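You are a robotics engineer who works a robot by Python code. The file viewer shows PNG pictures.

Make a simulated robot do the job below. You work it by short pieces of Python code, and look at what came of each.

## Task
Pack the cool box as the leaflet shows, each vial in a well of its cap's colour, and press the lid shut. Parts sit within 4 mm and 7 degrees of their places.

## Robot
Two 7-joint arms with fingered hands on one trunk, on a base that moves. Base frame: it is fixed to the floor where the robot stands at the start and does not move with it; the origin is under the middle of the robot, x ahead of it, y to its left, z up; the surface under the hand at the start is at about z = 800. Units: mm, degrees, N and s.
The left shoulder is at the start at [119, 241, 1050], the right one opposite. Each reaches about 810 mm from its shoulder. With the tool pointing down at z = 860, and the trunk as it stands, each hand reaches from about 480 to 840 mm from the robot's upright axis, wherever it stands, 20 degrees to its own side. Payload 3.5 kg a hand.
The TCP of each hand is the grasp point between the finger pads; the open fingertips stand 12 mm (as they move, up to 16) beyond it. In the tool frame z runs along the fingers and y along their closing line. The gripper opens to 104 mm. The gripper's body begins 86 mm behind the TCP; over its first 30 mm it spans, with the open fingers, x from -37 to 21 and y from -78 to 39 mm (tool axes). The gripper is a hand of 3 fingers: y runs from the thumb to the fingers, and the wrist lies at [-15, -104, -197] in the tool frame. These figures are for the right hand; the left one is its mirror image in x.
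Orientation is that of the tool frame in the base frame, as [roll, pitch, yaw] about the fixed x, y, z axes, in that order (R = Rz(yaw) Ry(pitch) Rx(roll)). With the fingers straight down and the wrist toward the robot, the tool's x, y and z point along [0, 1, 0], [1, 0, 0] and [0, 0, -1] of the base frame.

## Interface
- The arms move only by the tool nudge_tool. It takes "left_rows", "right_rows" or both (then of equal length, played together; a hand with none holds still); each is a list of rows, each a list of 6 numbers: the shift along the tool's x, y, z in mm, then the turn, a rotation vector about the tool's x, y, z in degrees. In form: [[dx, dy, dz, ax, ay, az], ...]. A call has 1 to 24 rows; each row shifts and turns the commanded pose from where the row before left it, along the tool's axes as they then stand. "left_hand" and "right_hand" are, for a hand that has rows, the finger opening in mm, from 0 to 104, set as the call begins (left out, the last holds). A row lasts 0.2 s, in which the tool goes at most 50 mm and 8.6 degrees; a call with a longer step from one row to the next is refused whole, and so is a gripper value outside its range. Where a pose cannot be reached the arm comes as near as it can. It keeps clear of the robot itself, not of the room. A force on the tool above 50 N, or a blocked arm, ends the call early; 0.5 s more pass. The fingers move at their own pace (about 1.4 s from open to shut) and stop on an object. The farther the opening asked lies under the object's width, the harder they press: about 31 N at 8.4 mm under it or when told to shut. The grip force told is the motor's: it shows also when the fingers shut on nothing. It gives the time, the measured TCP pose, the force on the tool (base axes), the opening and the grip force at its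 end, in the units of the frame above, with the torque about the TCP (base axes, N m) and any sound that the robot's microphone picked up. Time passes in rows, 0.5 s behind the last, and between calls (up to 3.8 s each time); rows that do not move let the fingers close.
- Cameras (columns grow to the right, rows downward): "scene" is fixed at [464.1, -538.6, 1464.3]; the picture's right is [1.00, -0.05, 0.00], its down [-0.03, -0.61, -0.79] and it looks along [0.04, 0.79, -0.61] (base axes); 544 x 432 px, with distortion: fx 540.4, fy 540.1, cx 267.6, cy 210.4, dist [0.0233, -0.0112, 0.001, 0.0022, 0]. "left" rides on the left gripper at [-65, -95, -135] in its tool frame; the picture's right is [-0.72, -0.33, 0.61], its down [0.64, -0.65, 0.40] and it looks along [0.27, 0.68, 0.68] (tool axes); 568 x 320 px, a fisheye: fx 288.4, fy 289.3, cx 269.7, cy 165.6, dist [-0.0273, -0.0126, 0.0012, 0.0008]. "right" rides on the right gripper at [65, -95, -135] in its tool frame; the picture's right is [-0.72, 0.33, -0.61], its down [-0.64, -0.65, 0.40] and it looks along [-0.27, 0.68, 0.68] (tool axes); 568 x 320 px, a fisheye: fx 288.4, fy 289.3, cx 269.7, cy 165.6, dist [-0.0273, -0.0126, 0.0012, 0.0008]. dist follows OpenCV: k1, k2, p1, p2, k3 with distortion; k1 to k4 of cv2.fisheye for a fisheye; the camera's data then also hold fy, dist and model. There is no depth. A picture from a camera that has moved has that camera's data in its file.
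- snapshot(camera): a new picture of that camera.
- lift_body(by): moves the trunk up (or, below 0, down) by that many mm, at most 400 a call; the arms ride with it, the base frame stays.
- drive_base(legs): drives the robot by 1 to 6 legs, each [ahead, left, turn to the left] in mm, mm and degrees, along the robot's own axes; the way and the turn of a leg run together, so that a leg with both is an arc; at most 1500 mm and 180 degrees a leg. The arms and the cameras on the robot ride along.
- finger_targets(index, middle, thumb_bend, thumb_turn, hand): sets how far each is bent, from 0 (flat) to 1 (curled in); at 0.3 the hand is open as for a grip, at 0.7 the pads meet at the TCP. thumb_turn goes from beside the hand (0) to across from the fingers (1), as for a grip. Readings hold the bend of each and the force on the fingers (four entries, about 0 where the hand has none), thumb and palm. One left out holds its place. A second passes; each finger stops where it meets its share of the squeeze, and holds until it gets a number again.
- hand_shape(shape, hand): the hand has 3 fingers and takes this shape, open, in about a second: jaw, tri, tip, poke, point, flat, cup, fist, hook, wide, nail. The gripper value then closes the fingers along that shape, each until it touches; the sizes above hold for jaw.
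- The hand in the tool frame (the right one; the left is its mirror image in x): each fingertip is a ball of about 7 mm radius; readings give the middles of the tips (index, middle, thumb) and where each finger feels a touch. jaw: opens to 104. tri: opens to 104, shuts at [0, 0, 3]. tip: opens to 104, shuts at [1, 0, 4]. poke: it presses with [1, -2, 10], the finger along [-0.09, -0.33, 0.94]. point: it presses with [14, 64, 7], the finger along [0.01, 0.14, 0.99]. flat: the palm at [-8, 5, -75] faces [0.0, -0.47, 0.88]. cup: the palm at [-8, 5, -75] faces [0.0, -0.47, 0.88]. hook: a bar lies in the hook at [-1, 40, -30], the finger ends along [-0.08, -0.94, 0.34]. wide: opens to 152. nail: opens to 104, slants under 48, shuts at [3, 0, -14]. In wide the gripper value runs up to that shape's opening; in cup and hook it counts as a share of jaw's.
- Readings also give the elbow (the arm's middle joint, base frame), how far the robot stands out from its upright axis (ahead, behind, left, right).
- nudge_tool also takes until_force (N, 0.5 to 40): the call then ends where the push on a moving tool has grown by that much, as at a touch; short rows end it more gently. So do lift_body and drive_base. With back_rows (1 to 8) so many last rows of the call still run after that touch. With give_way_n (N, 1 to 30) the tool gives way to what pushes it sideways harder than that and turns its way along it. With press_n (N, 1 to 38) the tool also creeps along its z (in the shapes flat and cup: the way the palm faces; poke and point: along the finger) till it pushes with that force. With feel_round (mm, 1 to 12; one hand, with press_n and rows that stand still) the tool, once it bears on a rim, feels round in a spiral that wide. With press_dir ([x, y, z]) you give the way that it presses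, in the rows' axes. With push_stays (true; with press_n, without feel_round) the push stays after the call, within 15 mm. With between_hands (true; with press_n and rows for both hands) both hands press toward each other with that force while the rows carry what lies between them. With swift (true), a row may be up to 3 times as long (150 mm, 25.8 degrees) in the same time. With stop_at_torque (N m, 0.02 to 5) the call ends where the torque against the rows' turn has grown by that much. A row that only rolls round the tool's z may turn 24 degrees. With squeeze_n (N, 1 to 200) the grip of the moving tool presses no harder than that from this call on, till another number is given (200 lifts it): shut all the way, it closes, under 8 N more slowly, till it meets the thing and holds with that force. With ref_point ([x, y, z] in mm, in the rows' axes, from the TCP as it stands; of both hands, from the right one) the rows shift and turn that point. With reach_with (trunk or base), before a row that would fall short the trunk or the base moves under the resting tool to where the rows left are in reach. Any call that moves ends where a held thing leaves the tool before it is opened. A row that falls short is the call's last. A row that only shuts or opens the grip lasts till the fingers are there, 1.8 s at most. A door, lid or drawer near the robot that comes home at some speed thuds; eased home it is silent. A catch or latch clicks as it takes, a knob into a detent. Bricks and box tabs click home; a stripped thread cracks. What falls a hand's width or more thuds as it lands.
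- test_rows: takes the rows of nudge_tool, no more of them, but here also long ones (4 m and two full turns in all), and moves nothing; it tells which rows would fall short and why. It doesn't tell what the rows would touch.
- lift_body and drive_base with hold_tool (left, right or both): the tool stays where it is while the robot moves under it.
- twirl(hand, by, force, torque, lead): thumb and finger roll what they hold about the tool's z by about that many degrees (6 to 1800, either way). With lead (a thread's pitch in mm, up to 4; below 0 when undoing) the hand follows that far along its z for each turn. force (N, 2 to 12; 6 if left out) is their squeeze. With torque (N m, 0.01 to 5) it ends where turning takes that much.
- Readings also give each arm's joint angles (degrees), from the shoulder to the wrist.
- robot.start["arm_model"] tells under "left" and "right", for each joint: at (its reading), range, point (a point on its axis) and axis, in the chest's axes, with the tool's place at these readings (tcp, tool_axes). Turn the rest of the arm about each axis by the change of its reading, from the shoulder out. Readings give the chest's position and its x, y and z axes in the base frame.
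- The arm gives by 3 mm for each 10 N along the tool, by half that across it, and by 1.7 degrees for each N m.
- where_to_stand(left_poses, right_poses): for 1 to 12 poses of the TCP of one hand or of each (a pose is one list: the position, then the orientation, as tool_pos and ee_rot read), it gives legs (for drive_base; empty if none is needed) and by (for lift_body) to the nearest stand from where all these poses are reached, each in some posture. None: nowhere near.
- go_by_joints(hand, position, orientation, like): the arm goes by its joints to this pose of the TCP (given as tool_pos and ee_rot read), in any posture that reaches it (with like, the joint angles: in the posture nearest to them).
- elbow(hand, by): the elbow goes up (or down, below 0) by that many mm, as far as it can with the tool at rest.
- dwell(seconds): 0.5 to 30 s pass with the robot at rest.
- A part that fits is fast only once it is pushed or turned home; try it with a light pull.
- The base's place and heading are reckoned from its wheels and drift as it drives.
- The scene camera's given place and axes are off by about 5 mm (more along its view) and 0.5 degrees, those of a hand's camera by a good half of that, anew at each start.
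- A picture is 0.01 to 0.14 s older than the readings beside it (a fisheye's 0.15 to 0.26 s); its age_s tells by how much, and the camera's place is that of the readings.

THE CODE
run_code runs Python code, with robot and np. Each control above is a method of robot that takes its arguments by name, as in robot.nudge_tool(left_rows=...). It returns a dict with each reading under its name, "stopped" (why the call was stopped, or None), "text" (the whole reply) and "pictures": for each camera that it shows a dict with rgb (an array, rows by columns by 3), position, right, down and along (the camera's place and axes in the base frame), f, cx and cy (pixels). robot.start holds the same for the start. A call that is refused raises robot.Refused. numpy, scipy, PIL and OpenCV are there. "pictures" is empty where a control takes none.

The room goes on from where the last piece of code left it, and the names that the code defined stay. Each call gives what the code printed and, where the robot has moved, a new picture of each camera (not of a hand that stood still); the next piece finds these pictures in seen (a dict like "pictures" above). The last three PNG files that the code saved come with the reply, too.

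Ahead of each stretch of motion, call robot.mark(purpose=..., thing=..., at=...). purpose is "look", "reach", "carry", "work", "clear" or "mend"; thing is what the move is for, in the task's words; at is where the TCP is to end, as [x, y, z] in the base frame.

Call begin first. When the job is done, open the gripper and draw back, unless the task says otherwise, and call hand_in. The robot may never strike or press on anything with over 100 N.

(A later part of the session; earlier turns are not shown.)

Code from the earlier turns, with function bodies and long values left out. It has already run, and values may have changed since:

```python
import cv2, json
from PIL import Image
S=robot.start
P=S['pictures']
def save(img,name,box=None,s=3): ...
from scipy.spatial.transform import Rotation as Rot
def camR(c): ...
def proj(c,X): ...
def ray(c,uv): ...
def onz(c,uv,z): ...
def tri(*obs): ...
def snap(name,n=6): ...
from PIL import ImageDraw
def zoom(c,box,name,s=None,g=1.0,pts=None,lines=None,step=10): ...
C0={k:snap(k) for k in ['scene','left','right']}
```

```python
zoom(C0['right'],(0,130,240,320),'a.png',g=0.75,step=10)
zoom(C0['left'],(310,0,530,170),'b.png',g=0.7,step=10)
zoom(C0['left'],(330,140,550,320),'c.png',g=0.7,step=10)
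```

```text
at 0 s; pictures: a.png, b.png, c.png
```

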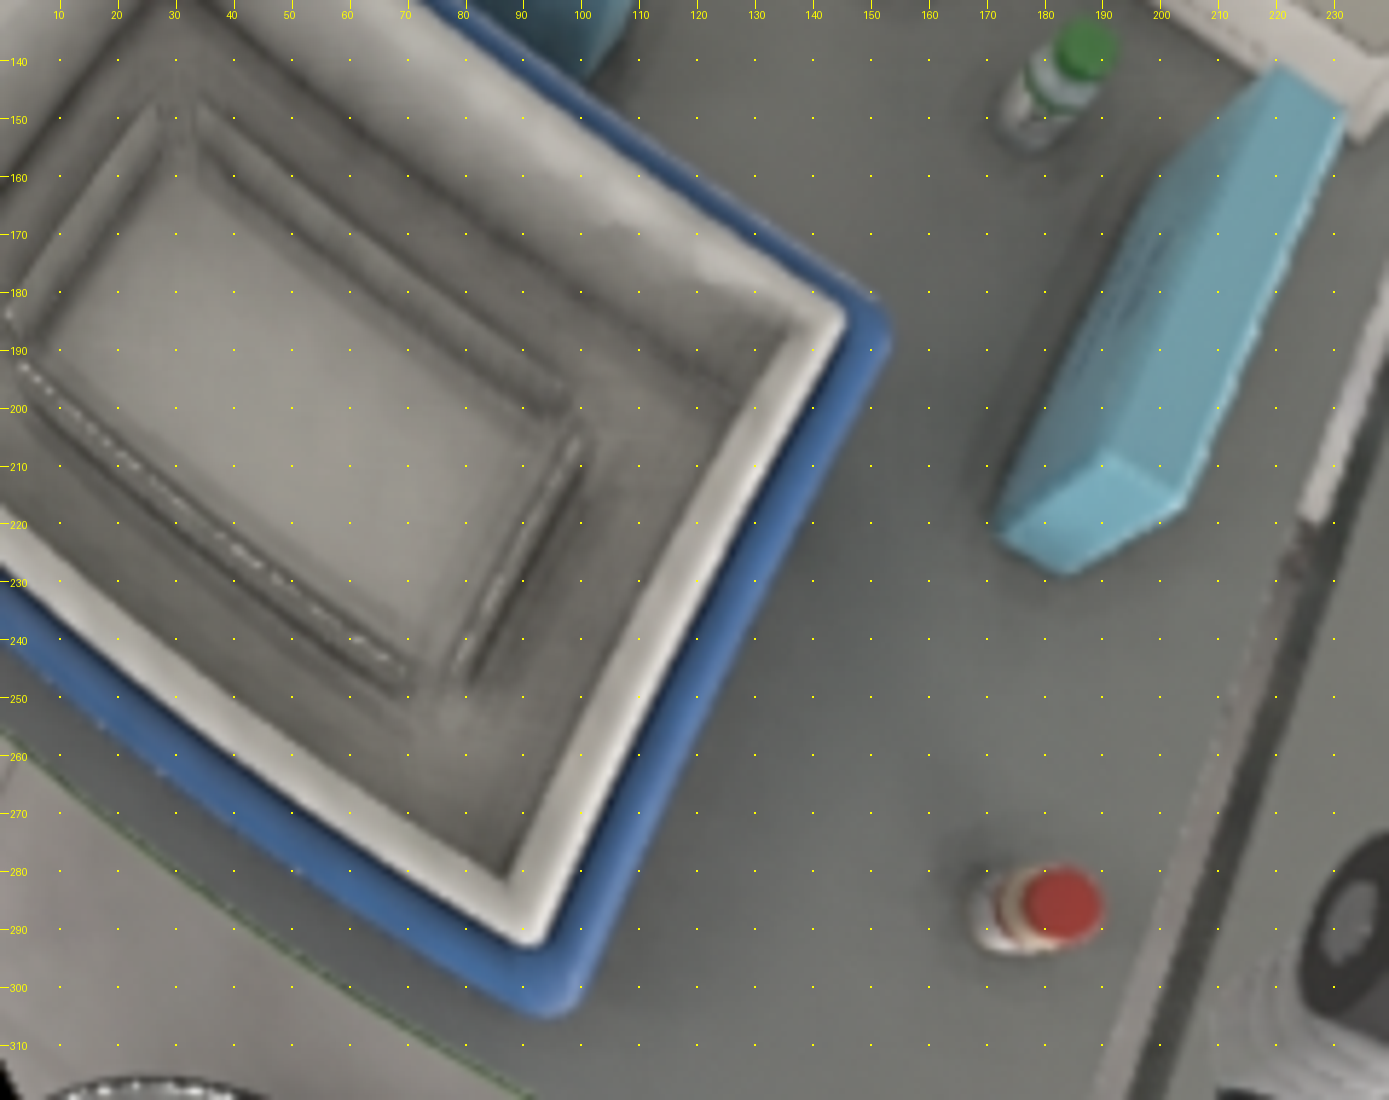

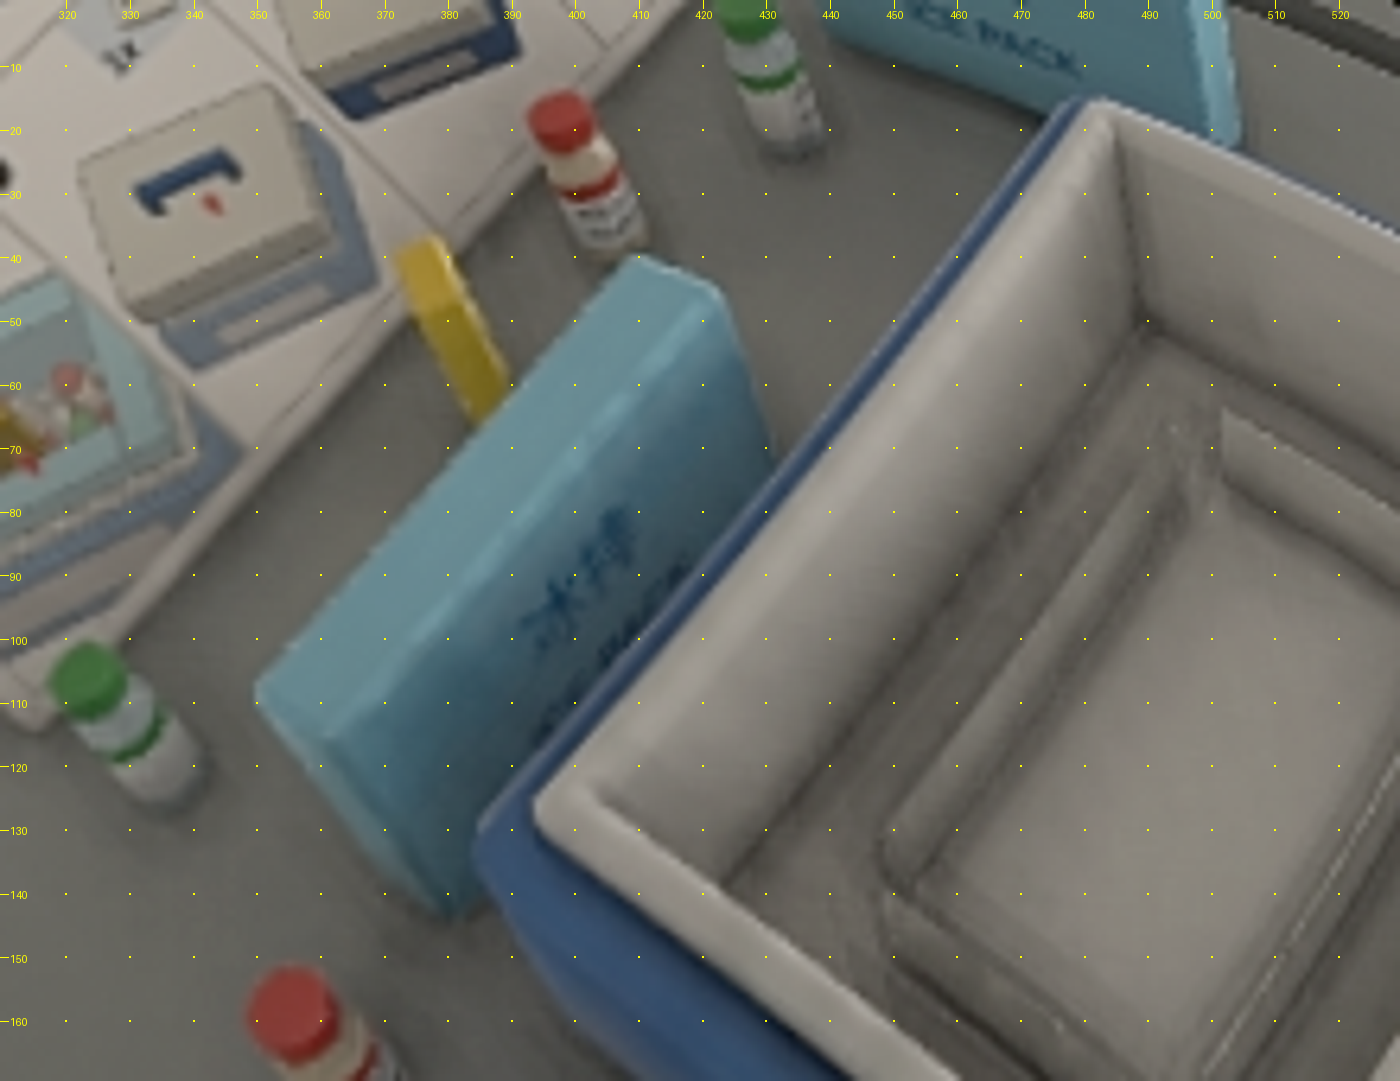

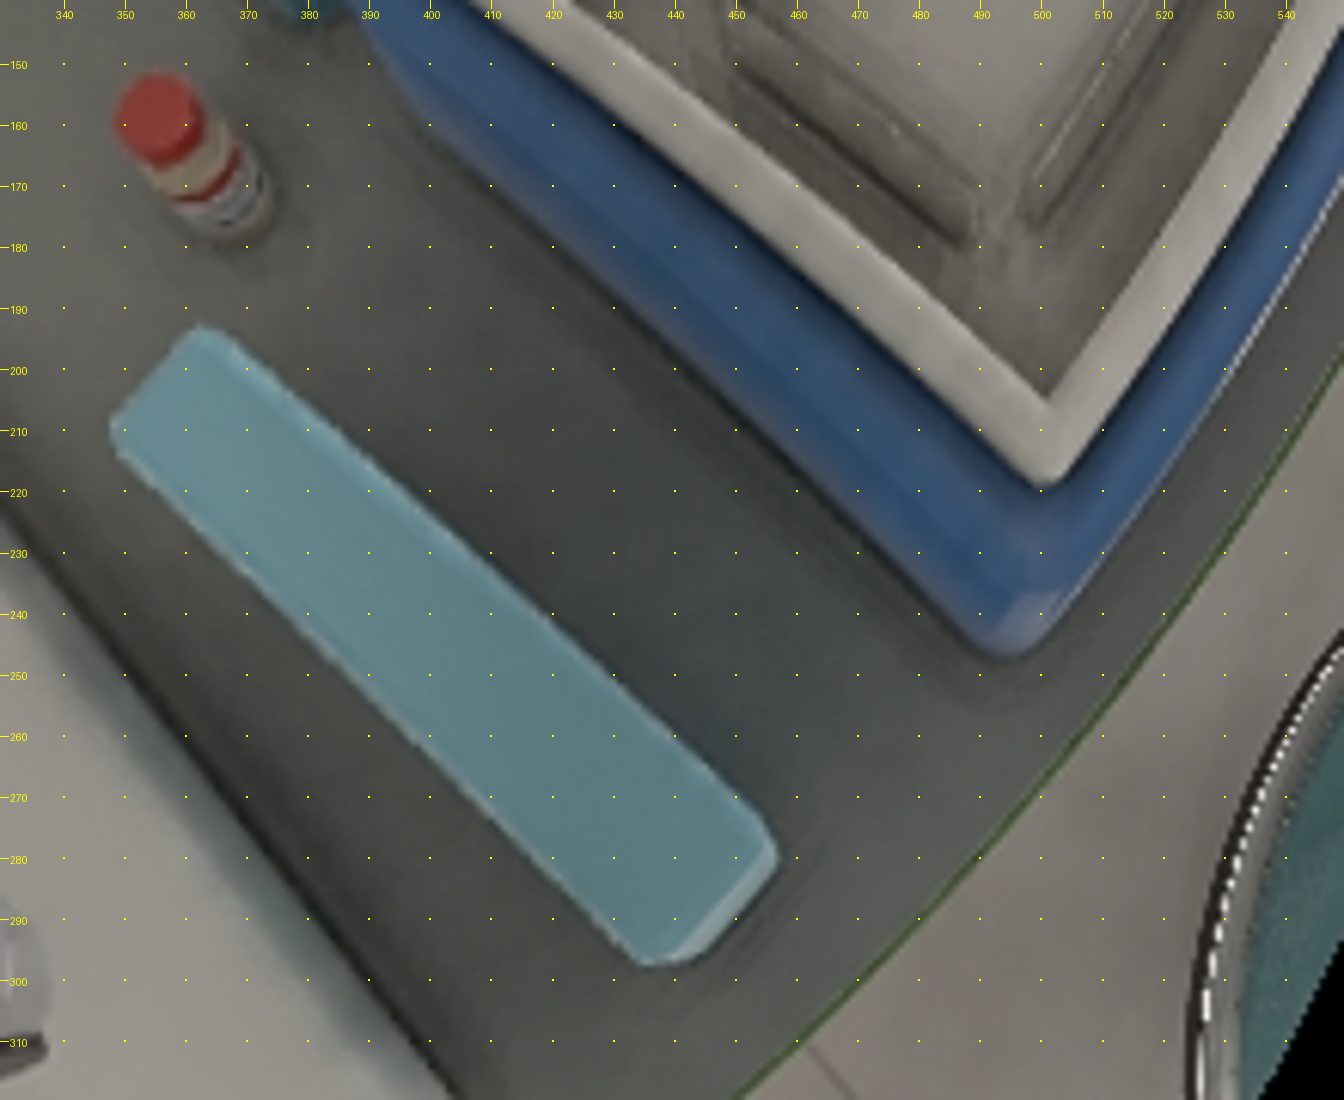

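```python
obs={
'R1':dict(scene=(289.5,172.3),right=(21.3,75.3),left=(355.2,157.4)),
'G1':dict(scene=(350.5,174.4),right=(73.2,46.8),left=(323.0,105.2)),
'R2':dict(scene=(399.7,246.8),right=(163.6,107.0),left=(397.6,17.3)),
'G2':dict(scene=(401.0,277.7),right=(187.6,137.2),left=(427.0,0.5)),
'R3':dict(scene=(264.6,350.3),right=(183.4,285.7)),
'LG':dict(scene=(377.2,215.0),right=(128.7,84.8),left=(376.0,42.0)),
'leaf_corner':dict(scene=(369.3,187),right=(80.3,47.5),left=(315,114.5)),
'lf_arrow':dict(scene=(423.0,209.0),right=(152.0,59.0),left=(343.0,31.6)),
'in_fl':dict(scene=(275.5,181.5),right=(27.5,100.5),left=(401.5,123.5)),
'in_fr':dict(scene=(305.5,260.5),right=(137.3,184.5),left=(484.5,18.5)),
'in_floor_fl':dict(scene=(275.7,208),right=(29.3,126)),
'pA_1':dict(scene=(303.5,172.5),right=(43.5,72.3),left=(361,115.5)),
'pA_2':dict(scene=(317.5,170.2),right=(53,62),left=(349.3,108)),
'pA_3':dict(scene=(342,216),right=(116,107.5),left=(409,39.3)),
'pA_4':dict(scene=(326,218),right=(107,119),left=(422.5,45)),
'pB_1':dict(scene=(330,300),right=(191,207)),
'pB_2':dict(scene=(335,313.5),right=(204.5,217.5)),
'pB_3':dict(scene=(434.5,298.5),right=(232.5,148)),
'pB_4':dict(scene=(427.5,286),right=(220,140)),
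'pC_1':dict(scene=(340,130.5),right=(45.5,6)),
}
for k,o in obs.items():
    X,e=tri(*[(C0[c],np.array(uv)) for c,uv in o.items()]); print(k,X,e)
```

```text
R1 [553.9 351.6 864.3] [array([-0.7, -0.3]), array([0.8, 0.5]), array([-0.8,  0.3])]
G1 [672.7 338.6 863.4] [array([-1.2, -0.2]), array([1.4, 0.4]), array([-1. ,  0.6])]
R2 [716.3 123.3 861.8] [array([-2. , -0.1]), array([2.3, 0.4]), array([-1.3,  0.9])]
G2 [700.9  53.  860.9] [array([-2.2, -0.2]), array([2.3, 0.9]), array([-1.6,  0.8])]
R3 [484.2 -70.4 854.7] [array([-0.5,  0.2]), array([ 0.2, -0.4])]
LG [693.2 197.  871.2] [array([-2. ,  0.3]), array([ 2.2, -0.1]), array([-1.2,  0.8])]
leaf_corner [720.2 361.2 815.1] [array([-1.2, -0.2]), array([1.5, 0.4]), array([-0.9,  0.7])]
lf_arrow [779.6 212.4 869.9] [array([-1.7, -0.1]), array([2.1, 0.3]), array([-1.,  1.])]
in_fl [522.4 280.2 894.7] [array([-0.1, -1.1]), array([1.2, 0.6]), array([0.3, 1.4])]
in_fr [551.9  65.5 894.8] [array([-1.8, -1. ]), array([2.7, 1.1]), array([-1.4,  1.2])]
in_floor_fl [522.  282.3 827.4] [array([-0.8,  0.5]), array([ 0.5, -1.1])]
pA_1 [576.5 308.8 891.9] [array([-0.5, -0.4]), array([ 1.2, -0.4]), array([0.4, 1. ])]
pA_2 [602.2 314.  892.1] [array([-1.3, -0.1]), array([1.6, 0. ]), array([-0.9,  0.7])]
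pA_3 [625.4 172.  892.2] [array([-1.8,  0.1]), array([1.9, 0.3]), array([-1.5,  0.5])]
pA_4 [598.6 168.1 892.2] [array([-1.3, -0. ]), array([1.3, 0.3]), array([-1.1,  0.3])]
pB_1 [581.6 -12.6 887.4] [array([ 0., -0.]), array([-0. ,  0.1])]
pB_2 [583.6 -38.3 886.9] [array([-0.8,  0.5]), array([ 0.3, -0.8])]
pB_3 [730.5 -16.4 885.1] [array([-0.8,  0.7]), array([ 0.3, -0.8])]
pB_4 [728.2  10.4 882.5] [array([-1.1,  1. ]), array([ 0.5, -1.1])]
pC_1 [670.3 458.7 892.7] [array([-0.3,  0.4]), array([ 0.2, -0.5])]
at 0 s; pictures: none, as the robot has not moved
```

```python
from scipy.optimize import least_squares
CORR={k:np.zeros(6) for k in ['scene','left','right']}
def cor(c,name,p=None):
    if p is None: p=CORR[name]
    R=camR(c); d=dict(c)
    d['position']=np.array(c['position'])+R.T@p[3:]
    R2=Rot.from_rotvec(np.radians(p[:3])).as_matrix()@R
    d['right'],d['down'],d['along']=R2
    return d
def Rof(e): return Rot.from_euler('xyz',e,degrees=True).as_matrix()
def tips(r,h): return np.array(r[h+'_tool_pos'])+np.array(r[h+'_fingertips'])@Rof(r[h+'_ee_rot']).T
OBS=[] # (pointname, camname, cam, uv, sigma)
for k,o in obs.items():
    for c,uv in o.items(): OBS.append((k,c,C0[c],np.array(uv),0.4 if k in('R1','R2','R3','G1','G2','lf_arrow') else 0.9))
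GROUP={'vial':['R1','R2','R3','G1','G2'],'pack':[k for k in obs if k[0]=='p'],'rim':['in_fl','in_fr']}
FIX={}
def bundle(verbose=True):
    names=sorted({o[0] for o in OBS if o[0] not in FIX})
    X0=[]
    for n in names:
        oo=[(cor(o[2],o[1]),o[3]) for o in OBS if o[0]==n]
        X0.append(tri(*oo)[0])
    cams=['scene','left','right']
    x0=np.concatenate([CORR[c] for c in cams]+X0)
    sig={'scene':np.array([.4,.4,.4,3.5,3.5,6]),'left':np.array([.22,.22,.22,2,2,2.5]),'right':np.array([.22,.22,.22,2,2,2.5])}
    def f(x):
        p={c:x[6*i:6*i+6] for i,c in enumerate(cams)}
        X={n:x[18+3*i:21+3*i] for i,n in enumerate(names)}; X.update(FIX)
        r=[p[c]/sig[c] for c in cams]
        for n,c,cam,uv,s in OBS: r.append((proj(cor(cam,c,p[c]),X[n])[0]-uv)/s)
        for g,l in GROUP.items():
            z=np.array([X[n][2] for n in l]); r.append((z-z.mean())/(0.2 if g=='vial' else 0.7))
        return np.concatenate(r)
    s=least_squares(f,x0,loss='soft_l1',f_scale=1.5)
    for i,c in enumerate(cams): CORR[c]=s.x[6*i:6*i+6]
    X={n:s.x[18+3*i:21+3*i] for i,n in enumerate(names)}
    if verbose:
        for c in cams: print(c,np.round(CORR[c],2).tolist())
        X2=dict(X);X2.update(FIX)
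        for n in X2: print(n,X2[n],[ (o[1][0],np.round(proj(cor(o[2],o[1]),X2[n])[0]-o[3],1).tolist()) for o in OBS if o[0]==n])
    return X
X=bundle()
zoom(cor(C0['scene'],'scene'),(180,90,330,190),'a.png',g=0.75,pts=np.vstack([tips(S,'right'),tips(S,'left')]))
zoom(cor(C0['right'],'right'),(190,110,370,320),'b.png',g=0.75,pts=tips(S,'right'))
zoom(cor(C0['left'],'left'),(190,100,370,320),'c.png',g=0.75,pts=tips(S,'left'))
```

```text
scene [0.01, -0.15, -0.19, -2.09, 0.43, 6.11]
left [0.17, 0.16, 0.16, -0.61, 0.79, 1.58]
right [0.03, -0.27, 0.03, 2.34, 0.4, -0.14]
G1 [675.8 340.2 860. ] [('s', [0.1, -0.1]), ('r', [-0.0, 0.2]), ('l', [-0.1, 0.0])]
G2 [702.6  52.8 860. ] [('s', [-0.1, -0.1]), ('r', [0.1, 0.3]), ('l', [-0.3, -0.2])]
LG [695.7 197.5 868.9] [('s', [-0.4, 0.4]), ('r', [0.2, -0.5]), ('l', [-0.0, 0.0])]
R1 [556.7 353.6 860.1] [('s', [0.2, 0.2]), ('r', [-0.2, 0.2]), ('l', [-0.2, -0.0])]
R2 [718.5 123.3 860. ] [('s', [-0.1, 0.0]), ('r', [0.2, -0.1]), ('l', [-0.0, 0.1])]
R3 [484.  -73.1 860. ] [('s', [-0.1, 0.0]), ('r', [0.0, -0.1])]
in_fl [524.7 281.1 892.6] [('s', [0.8, -1.1]), ('r', [0.1, -0.2]), ('l', [0.9, 0.3])]
in_floor_fl [522.4 276.6 831. ] [('s', [-0.7, 0.4]), ('r', [0.3, -0.6])]
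in_fr [553.9  65.3 892.8] [('s', [-0.1, -0.2]), ('r', [0.6, 0.2]), ('l', [-0.3, 0.7])]
leaf_corner [723.5 362.9 811.5] [('s', [0.1, -0.1]), ('r', [0.0, 0.2]), ('l', [-0.0, 0.0])]
lf_arrow [782.3 213.  867.6] [('s', [0.1, -0.2]), ('r', [0.1, 0.0]), ('l', [0.2, 0.2])]
pA_1 [578.9 309.9 889.8] [('s', [0.4, -0.5]), ('r', [-0.1, -0.9]), ('l', [1.1, 0.1])]
pA_2 [604.5 315.  889.8] [('s', [-0.5, -0.2]), ('r', [0.2, -0.3]), ('l', [0.0, -0.2])]
pA_3 [627.7 172.1 889.9] [('s', [-0.4, 0.4]), ('r', [-0.0, -0.1]), ('l', [-0.3, -0.2])]
pA_4 [600.8 168.3 890. ] [('s', [0.1, 0.4]), ('r', [-0.6, -0.2]), ('l', [0.1, -0.3])]
pB_1 [580.9 -15.4 890.2] [('s', [0.8, 0.2]), ('r', [-0.9, 0.5])]
pB_2 [582.8 -41.1 890.2] [('s', [-0.0, 0.6]), ('r', [-0.4, -0.3])]
pB_3 [727.5 -20.1 890. ] [('s', [0.0, 0.0]), ('r', [-0.0, 0.0])]
pB_4 [724.3   5.4 889.7] [('s', [-0.5, -0.3]), ('r', [1.0, -0.3])]
pC_1 [672.8 458.7 890.1] [('s', [0.5, 0.6]), ('r', [-0.7, -0.1])]
at 0 s; pictures: a.png, b.png, c.png
```

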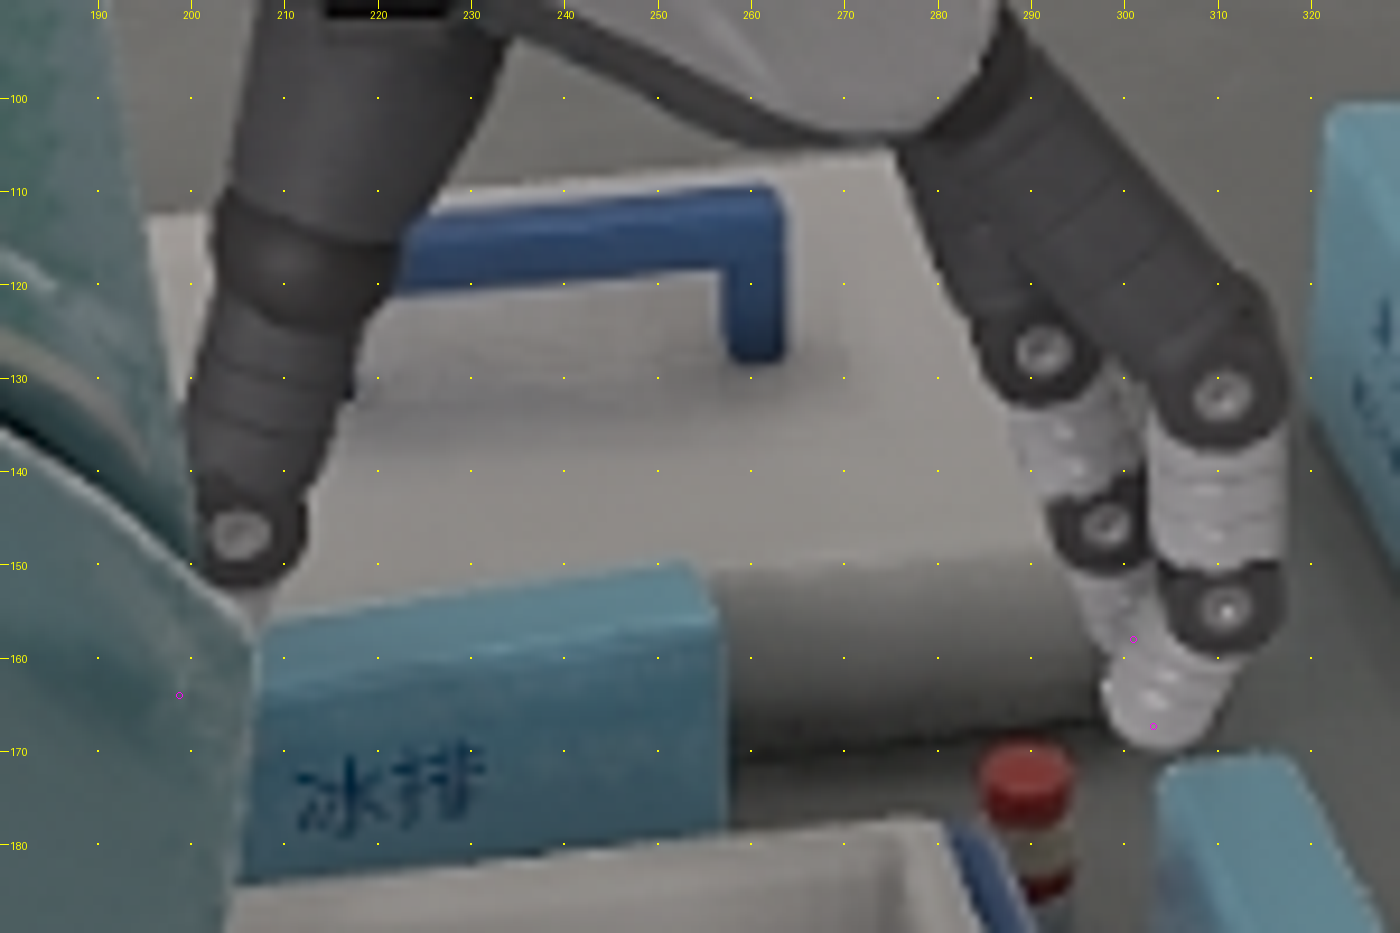

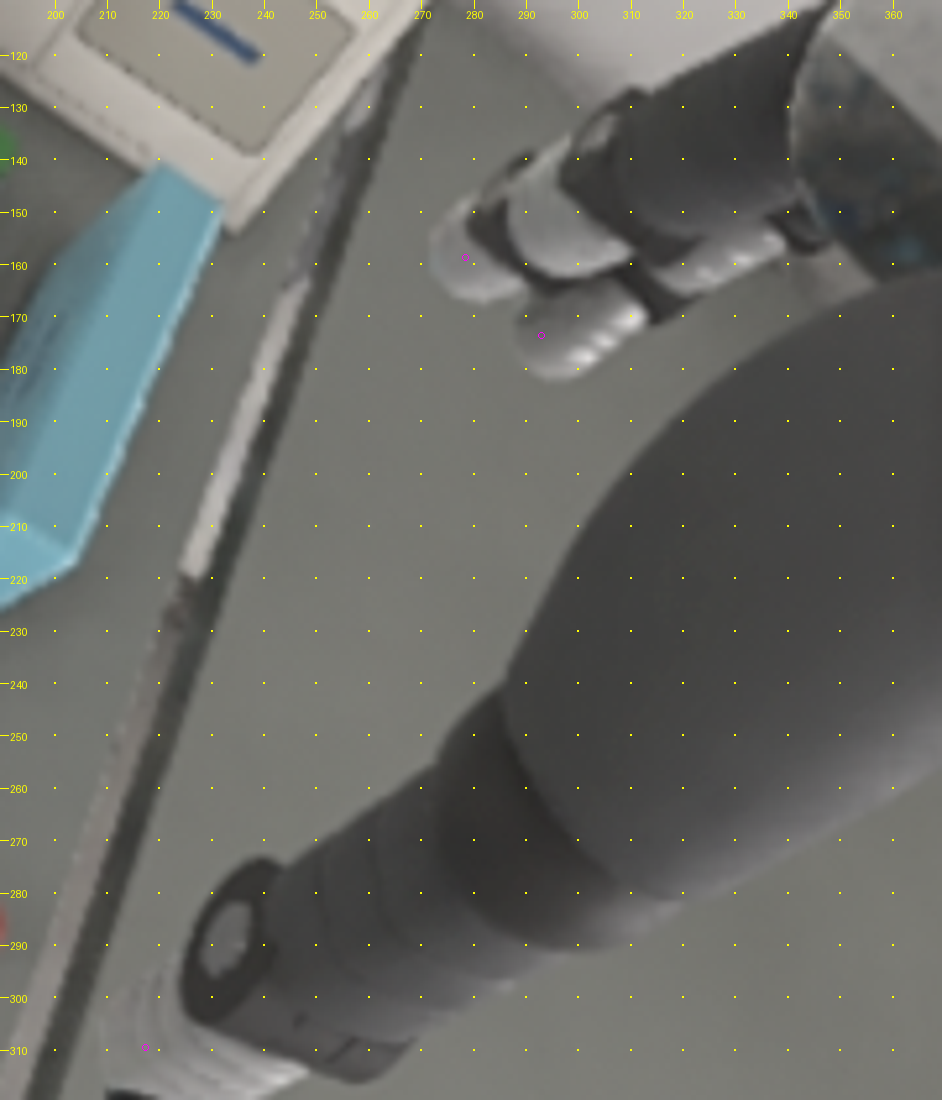

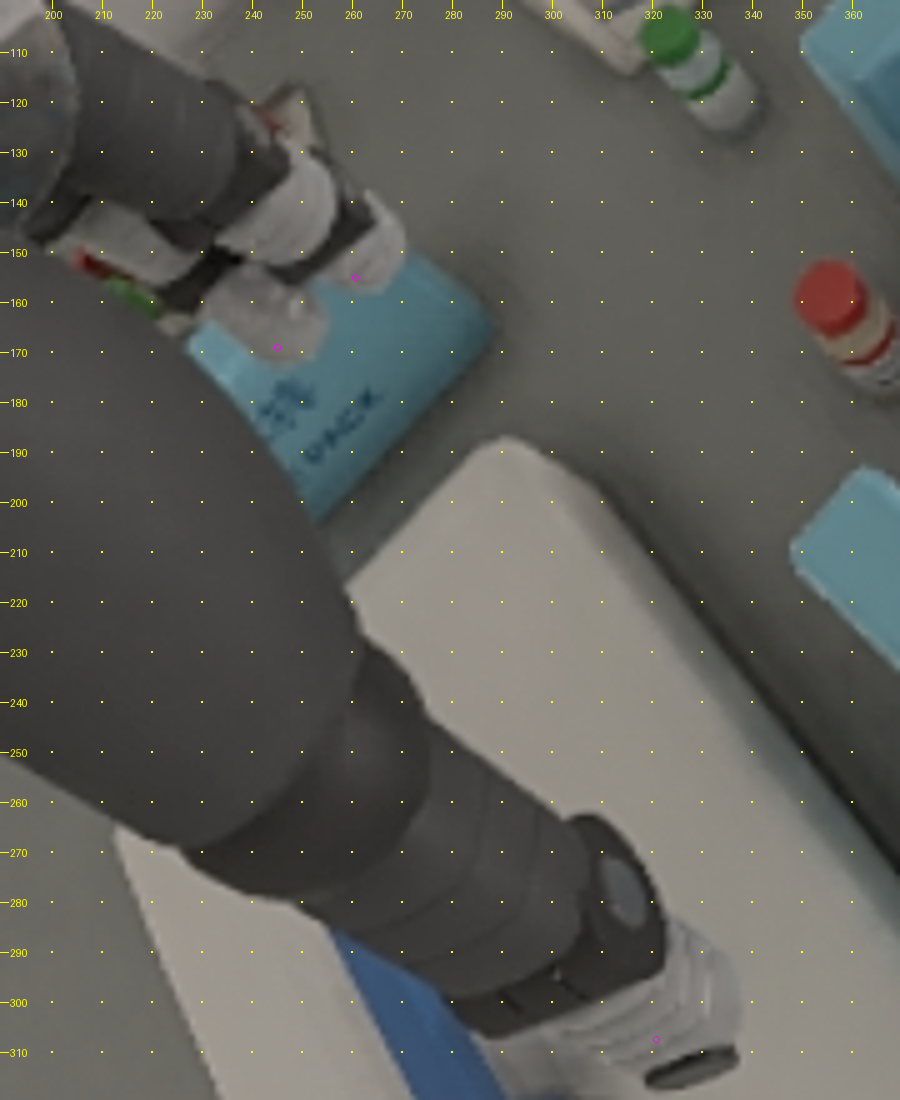

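```python
zoom(C0['right'],(262,120,342,190),'a.png',g=0.75,pts=tips(S,'right'),step=5)
zoom(C0['left'],(198,112,278,182),'b.png',g=0.7,pts=tips(S,'left'),step=5)
zoom(C0['scene'],(280,115,330,180),'c.png',g=0.75,pts=tips(S,'right'),step=5)
```

```text
at 0 s; pictures: a.png, b.png, c.png
```

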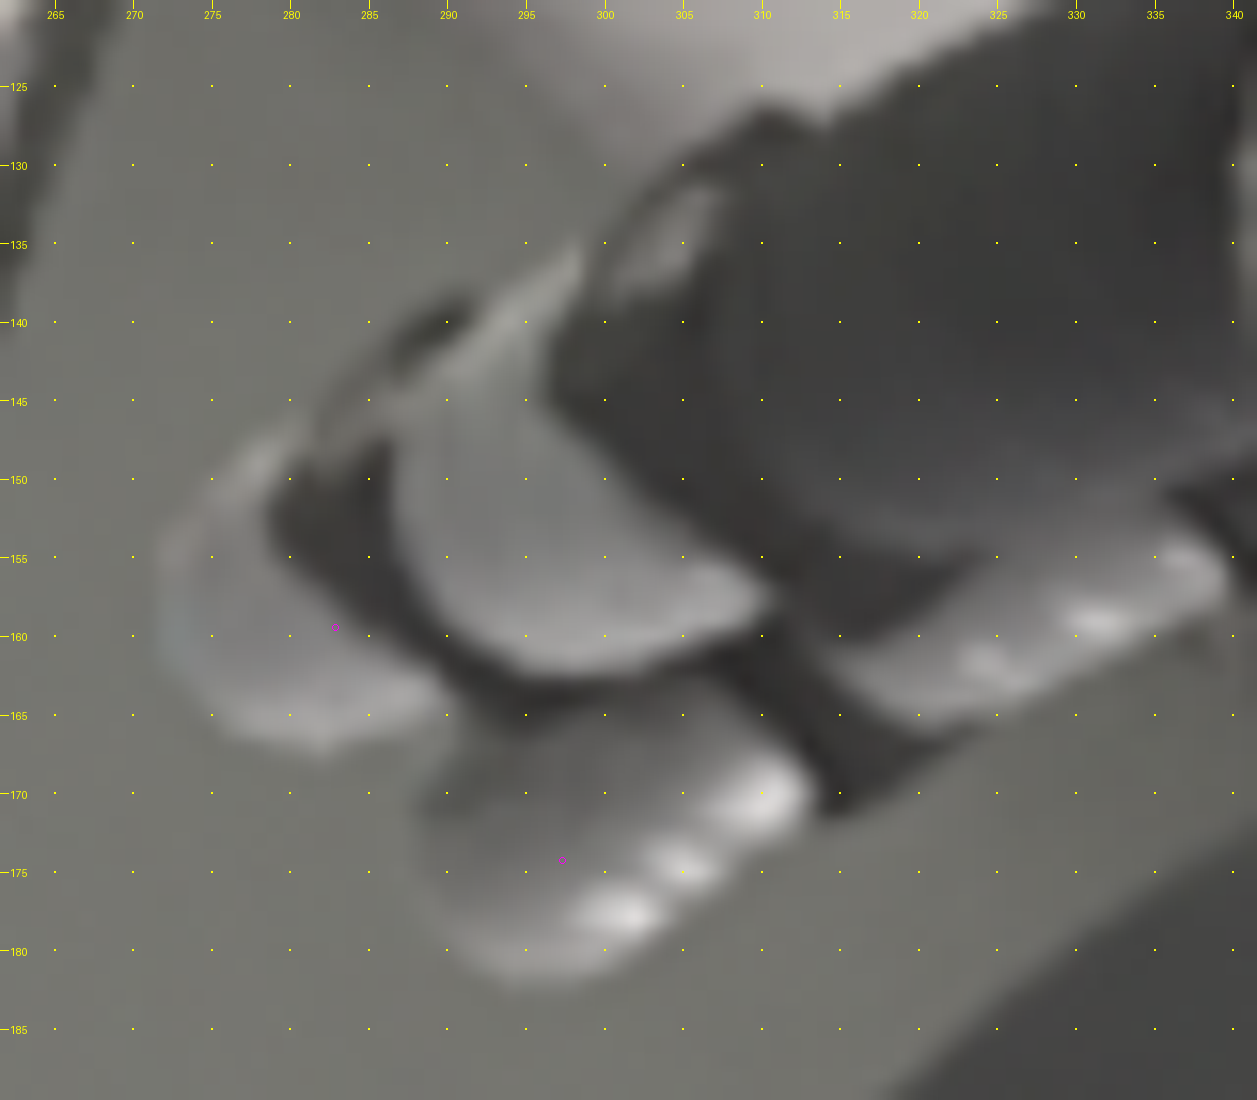

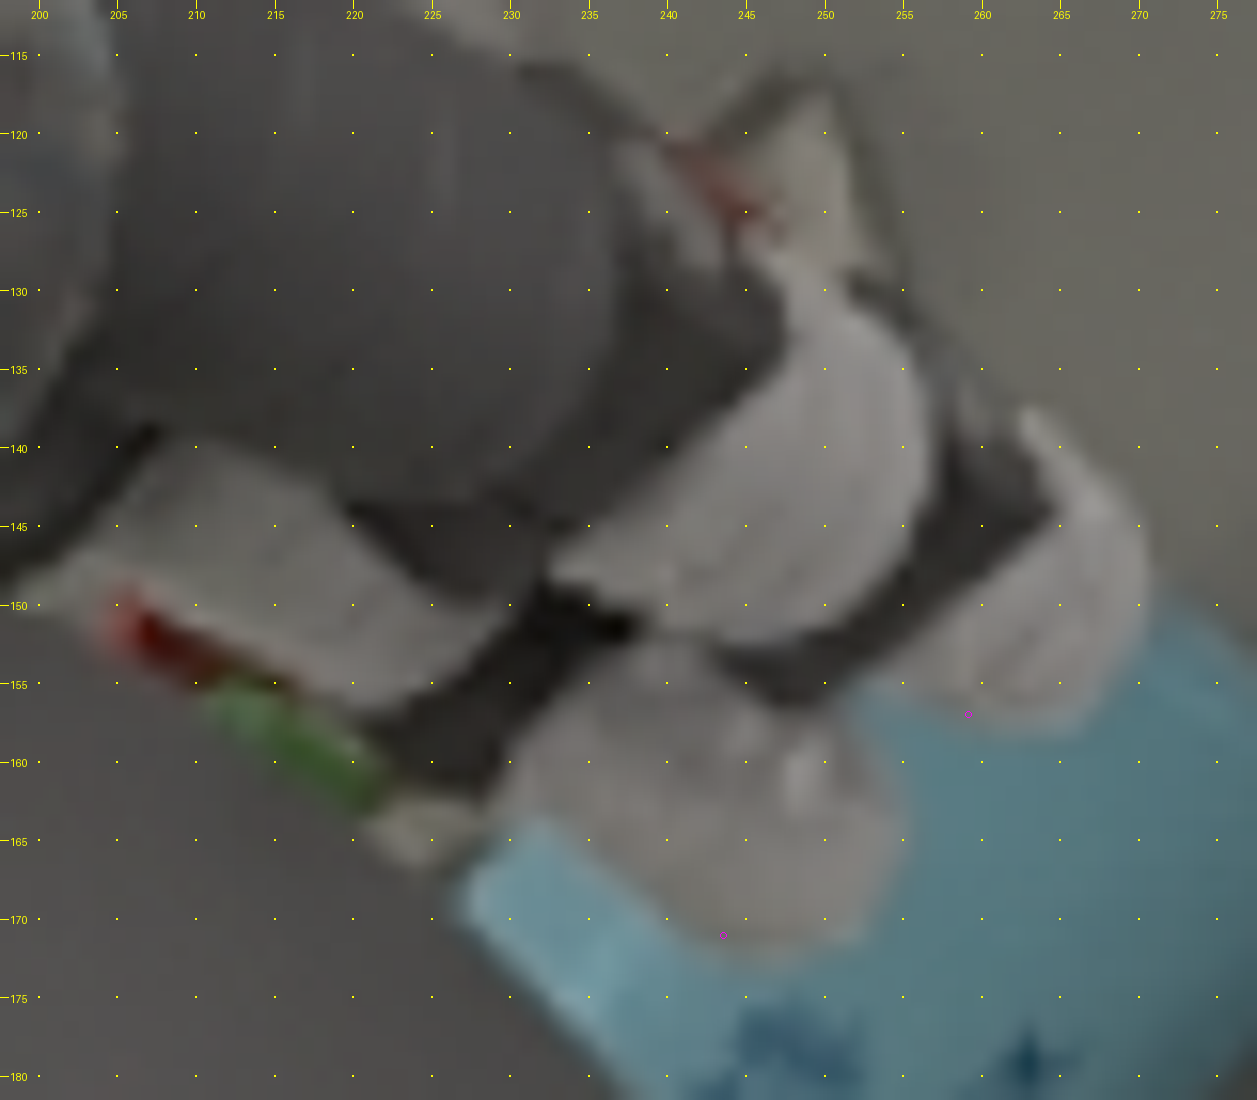

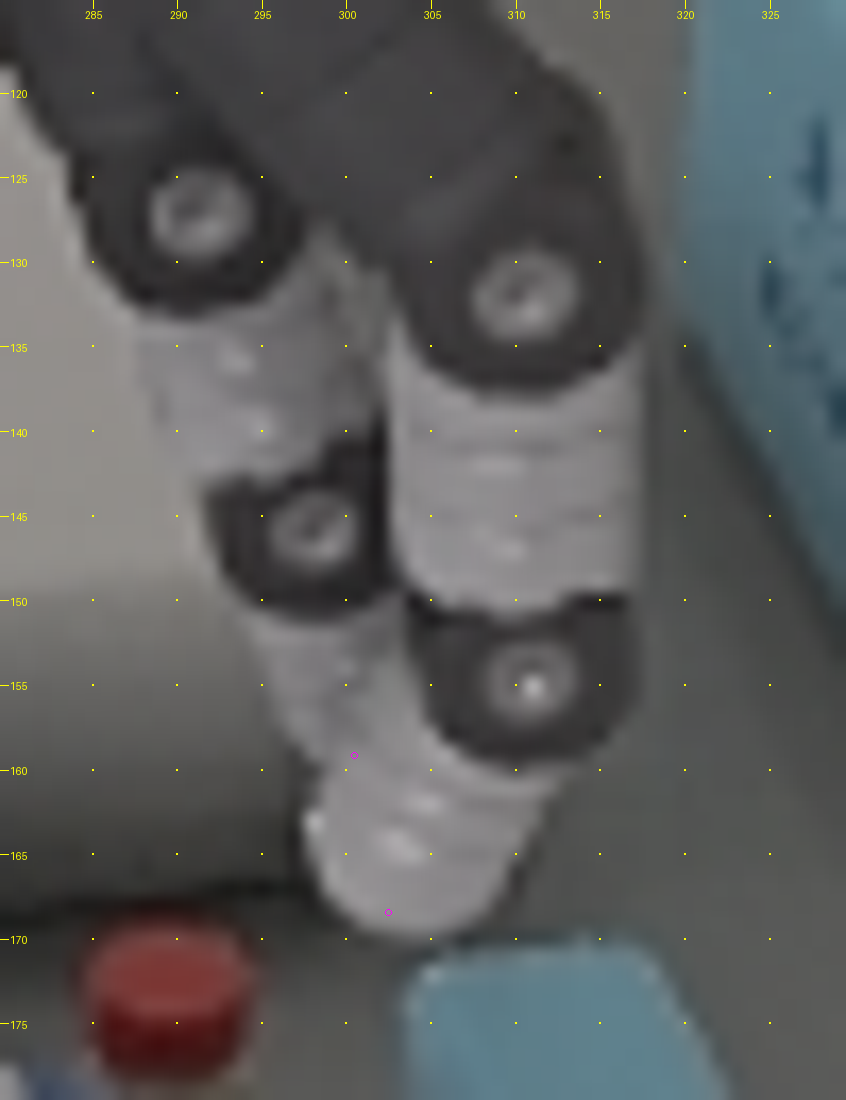

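```python
tr=tips(S,'right');tl=tips(S,'left')
FIX.update(tri_=tr[0],trm=tr[1],tli=tl[0],tlm=tl[1])
OBS+= [('tri_','right',C0['right'],np.array([280.5,157.8]),1.2),('trm','right',C0['right'],np.array([296.8,173.5]),1.2),
 ('tli','left',C0['left'],np.array([261.8,149.5]),1.2),('tlm','left',C0['left'],np.array([246.2,164.5]),1.2),('trm','scene',C0['scene'],np.array([303.5,163.8]),1.0)]
X=bundle()
def ortho(c,z,box,s=3,g=0.75,R=None,o=None):
    # top view: x up, y left
    x0,x1,y0,y1=box
    xs=np.arange(x1,x0,-1/s); ys=np.arange(y1,y0,-1/s)
    XX,YY=np.meshgrid(xs,ys,indexing='ij')
    Pw=np.stack([XX.ravel(),YY.ravel(),np.full(XX.size,float(z))],1)
    if R is not None: Pw=Pw@R.T+o
    uv=proj(c,Pw).reshape(XX.shape+(2,)).astype(np.float32)
    img=(255*(c['rgb']/255.)**g).astype(np.uint8)
    im=Image.fromarray(cv2.remap(img,uv[...,0],uv[...,1],cv2.INTER_CUBIC))
    d=ImageDraw.Draw(im); st=20 if max(x1-x0,y1-y0)>200 else 10
    if max(x1-x0,y1-y0)>500: st=50
    for x in range(int(np.ceil(x0/st))*st,int(x1),st):
        d.text((2,(x1-x)*s-5),str(x),fill=(255,255,0))
        for y in range(int(np.ceil(y0/st))*st,int(y1),st):
            d.rectangle([(y1-y)*s-1,(x1-x)*s-1,(y1-y)*s,(x1-x)*s],fill=(255,255,0))
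    for y in range(int(np.ceil(y0/st))*st,int(y1),st): d.text(((y1-y)*s-8,2),str(y),fill=(255,255,0))
    return im
K0={k:cor(C0[k],k) for k in C0}
for k,n in zip(K0,'abc'): ortho(K0[k],890,(340,860,-120,760),1.6).save(n+'.png')
```

```text
scene [-0.05, -0.2, -0.12, -2.79, 4.3, 5.24]
left [0.37, 0.17, 0.1, -1.36, 3.67, 2.14]
right [0.06, -0.17, 0.06, 0.62, 0.74, 0.77]
G1 [677.3 343.8 854.7] [('s', [0.1, -0.1]), ('r', [-0.0, 0.2]), ('l', [-0.1, 0.0])]
G2 [704.1  54.1 854.7] [('s', [-0.1, -0.1]), ('r', [0.1, 0.3]), ('l', [-0.3, -0.2])]
LG [697.2 199.8 863.7] [('s', [-0.4, 0.4]), ('r', [0.2, -0.5]), ('l', [-0.0, 0.0])]
R1 [557.3 357.2 854.7] [('s', [0.2, 0.2]), ('r', [-0.2, 0.3]), ('l', [-0.2, -0.0])]
R2 [720.2 125.1 854.7] [('s', [-0.1, 0.1]), ('r', [0.1, -0.1]), ('l', [-0.0, 0.1])]
R3 [484.1 -72.9 854.7] [('s', [-0.1, 0.0]), ('r', [0.0, -0.1])]
in_fl [525.  283.9 887.7] [('s', [0.8, -1.2]), ('r', [0.2, -0.1]), ('l', [0.9, 0.3])]
in_floor_fl [522.7 279.9 825. ] [('s', [-0.8, 0.4]), ('r', [0.4, -0.6])]
in_fr [554.4  66.3 887.9] [('s', [-0.1, -0.3]), ('r', [0.6, 0.3]), ('l', [-0.3, 0.7])]
leaf_corner [725.3 366.9 805.6] [('s', [0.0, -0.1]), ('r', [0.0, 0.1]), ('l', [-0.0, 0.0])]
lf_arrow [784.4 215.6 862.4] [('s', [0.1, -0.2]), ('r', [0.1, -0.0]), ('l', [0.2, 0.2])]
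pA_1 [579.5 313.  884.8] [('s', [0.4, -0.6]), ('r', [-0.1, -0.9]), ('l', [1.2, 0.1])]
pA_2 [605.4 318.2 884.8] [('s', [-0.4, -0.3]), ('r', [0.3, -0.3]), ('l', [0.1, -0.1])]
pA_3 [628.7 174.1 885. ] [('s', [-0.3, 0.3]), ('r', [0.0, -0.1]), ('l', [-0.3, -0.1])]
pA_4 [601.6 170.2 885. ] [('s', [0.2, 0.4]), ('r', [-0.5, -0.1]), ('l', [0.1, -0.3])]
pB_1 [581.6 -14.8 885.2] [('s', [0.9, 0.1]), ('r', [-0.9, 0.6])]
pB_2 [583.4 -40.7 885.2] [('s', [0.0, 0.6]), ('r', [-0.4, -0.2])]
pB_3 [729.  -19.3 885. ] [('s', [0.1, -0.0]), ('r', [-0.1, 0.1])]
pB_4 [725.9   6.3 884.7] [('s', [-0.4, -0.4]), ('r', [1.0, -0.2])]
pC_1 [674.1 463.  885.1] [('s', [0.5, 0.5]), ('r', [-0.6, -0.1])]
tri_ [ 530.8   -8.  1124.2] [('r', [0.7, 0.3])]
trm [ 531.4  -25.  1122.5] [('r', [-1.1, -0.5]), ('s', [-0.3, 0.9])]
tli [ 482.1  398.7 1044.9] [('l', [-0.1, 0.5])]
tlm [ 482.7  415.5 1044.6] [('l', [-0.3, -0.2])]
at 0 s; pictures: a.png, b.png, c.png
```

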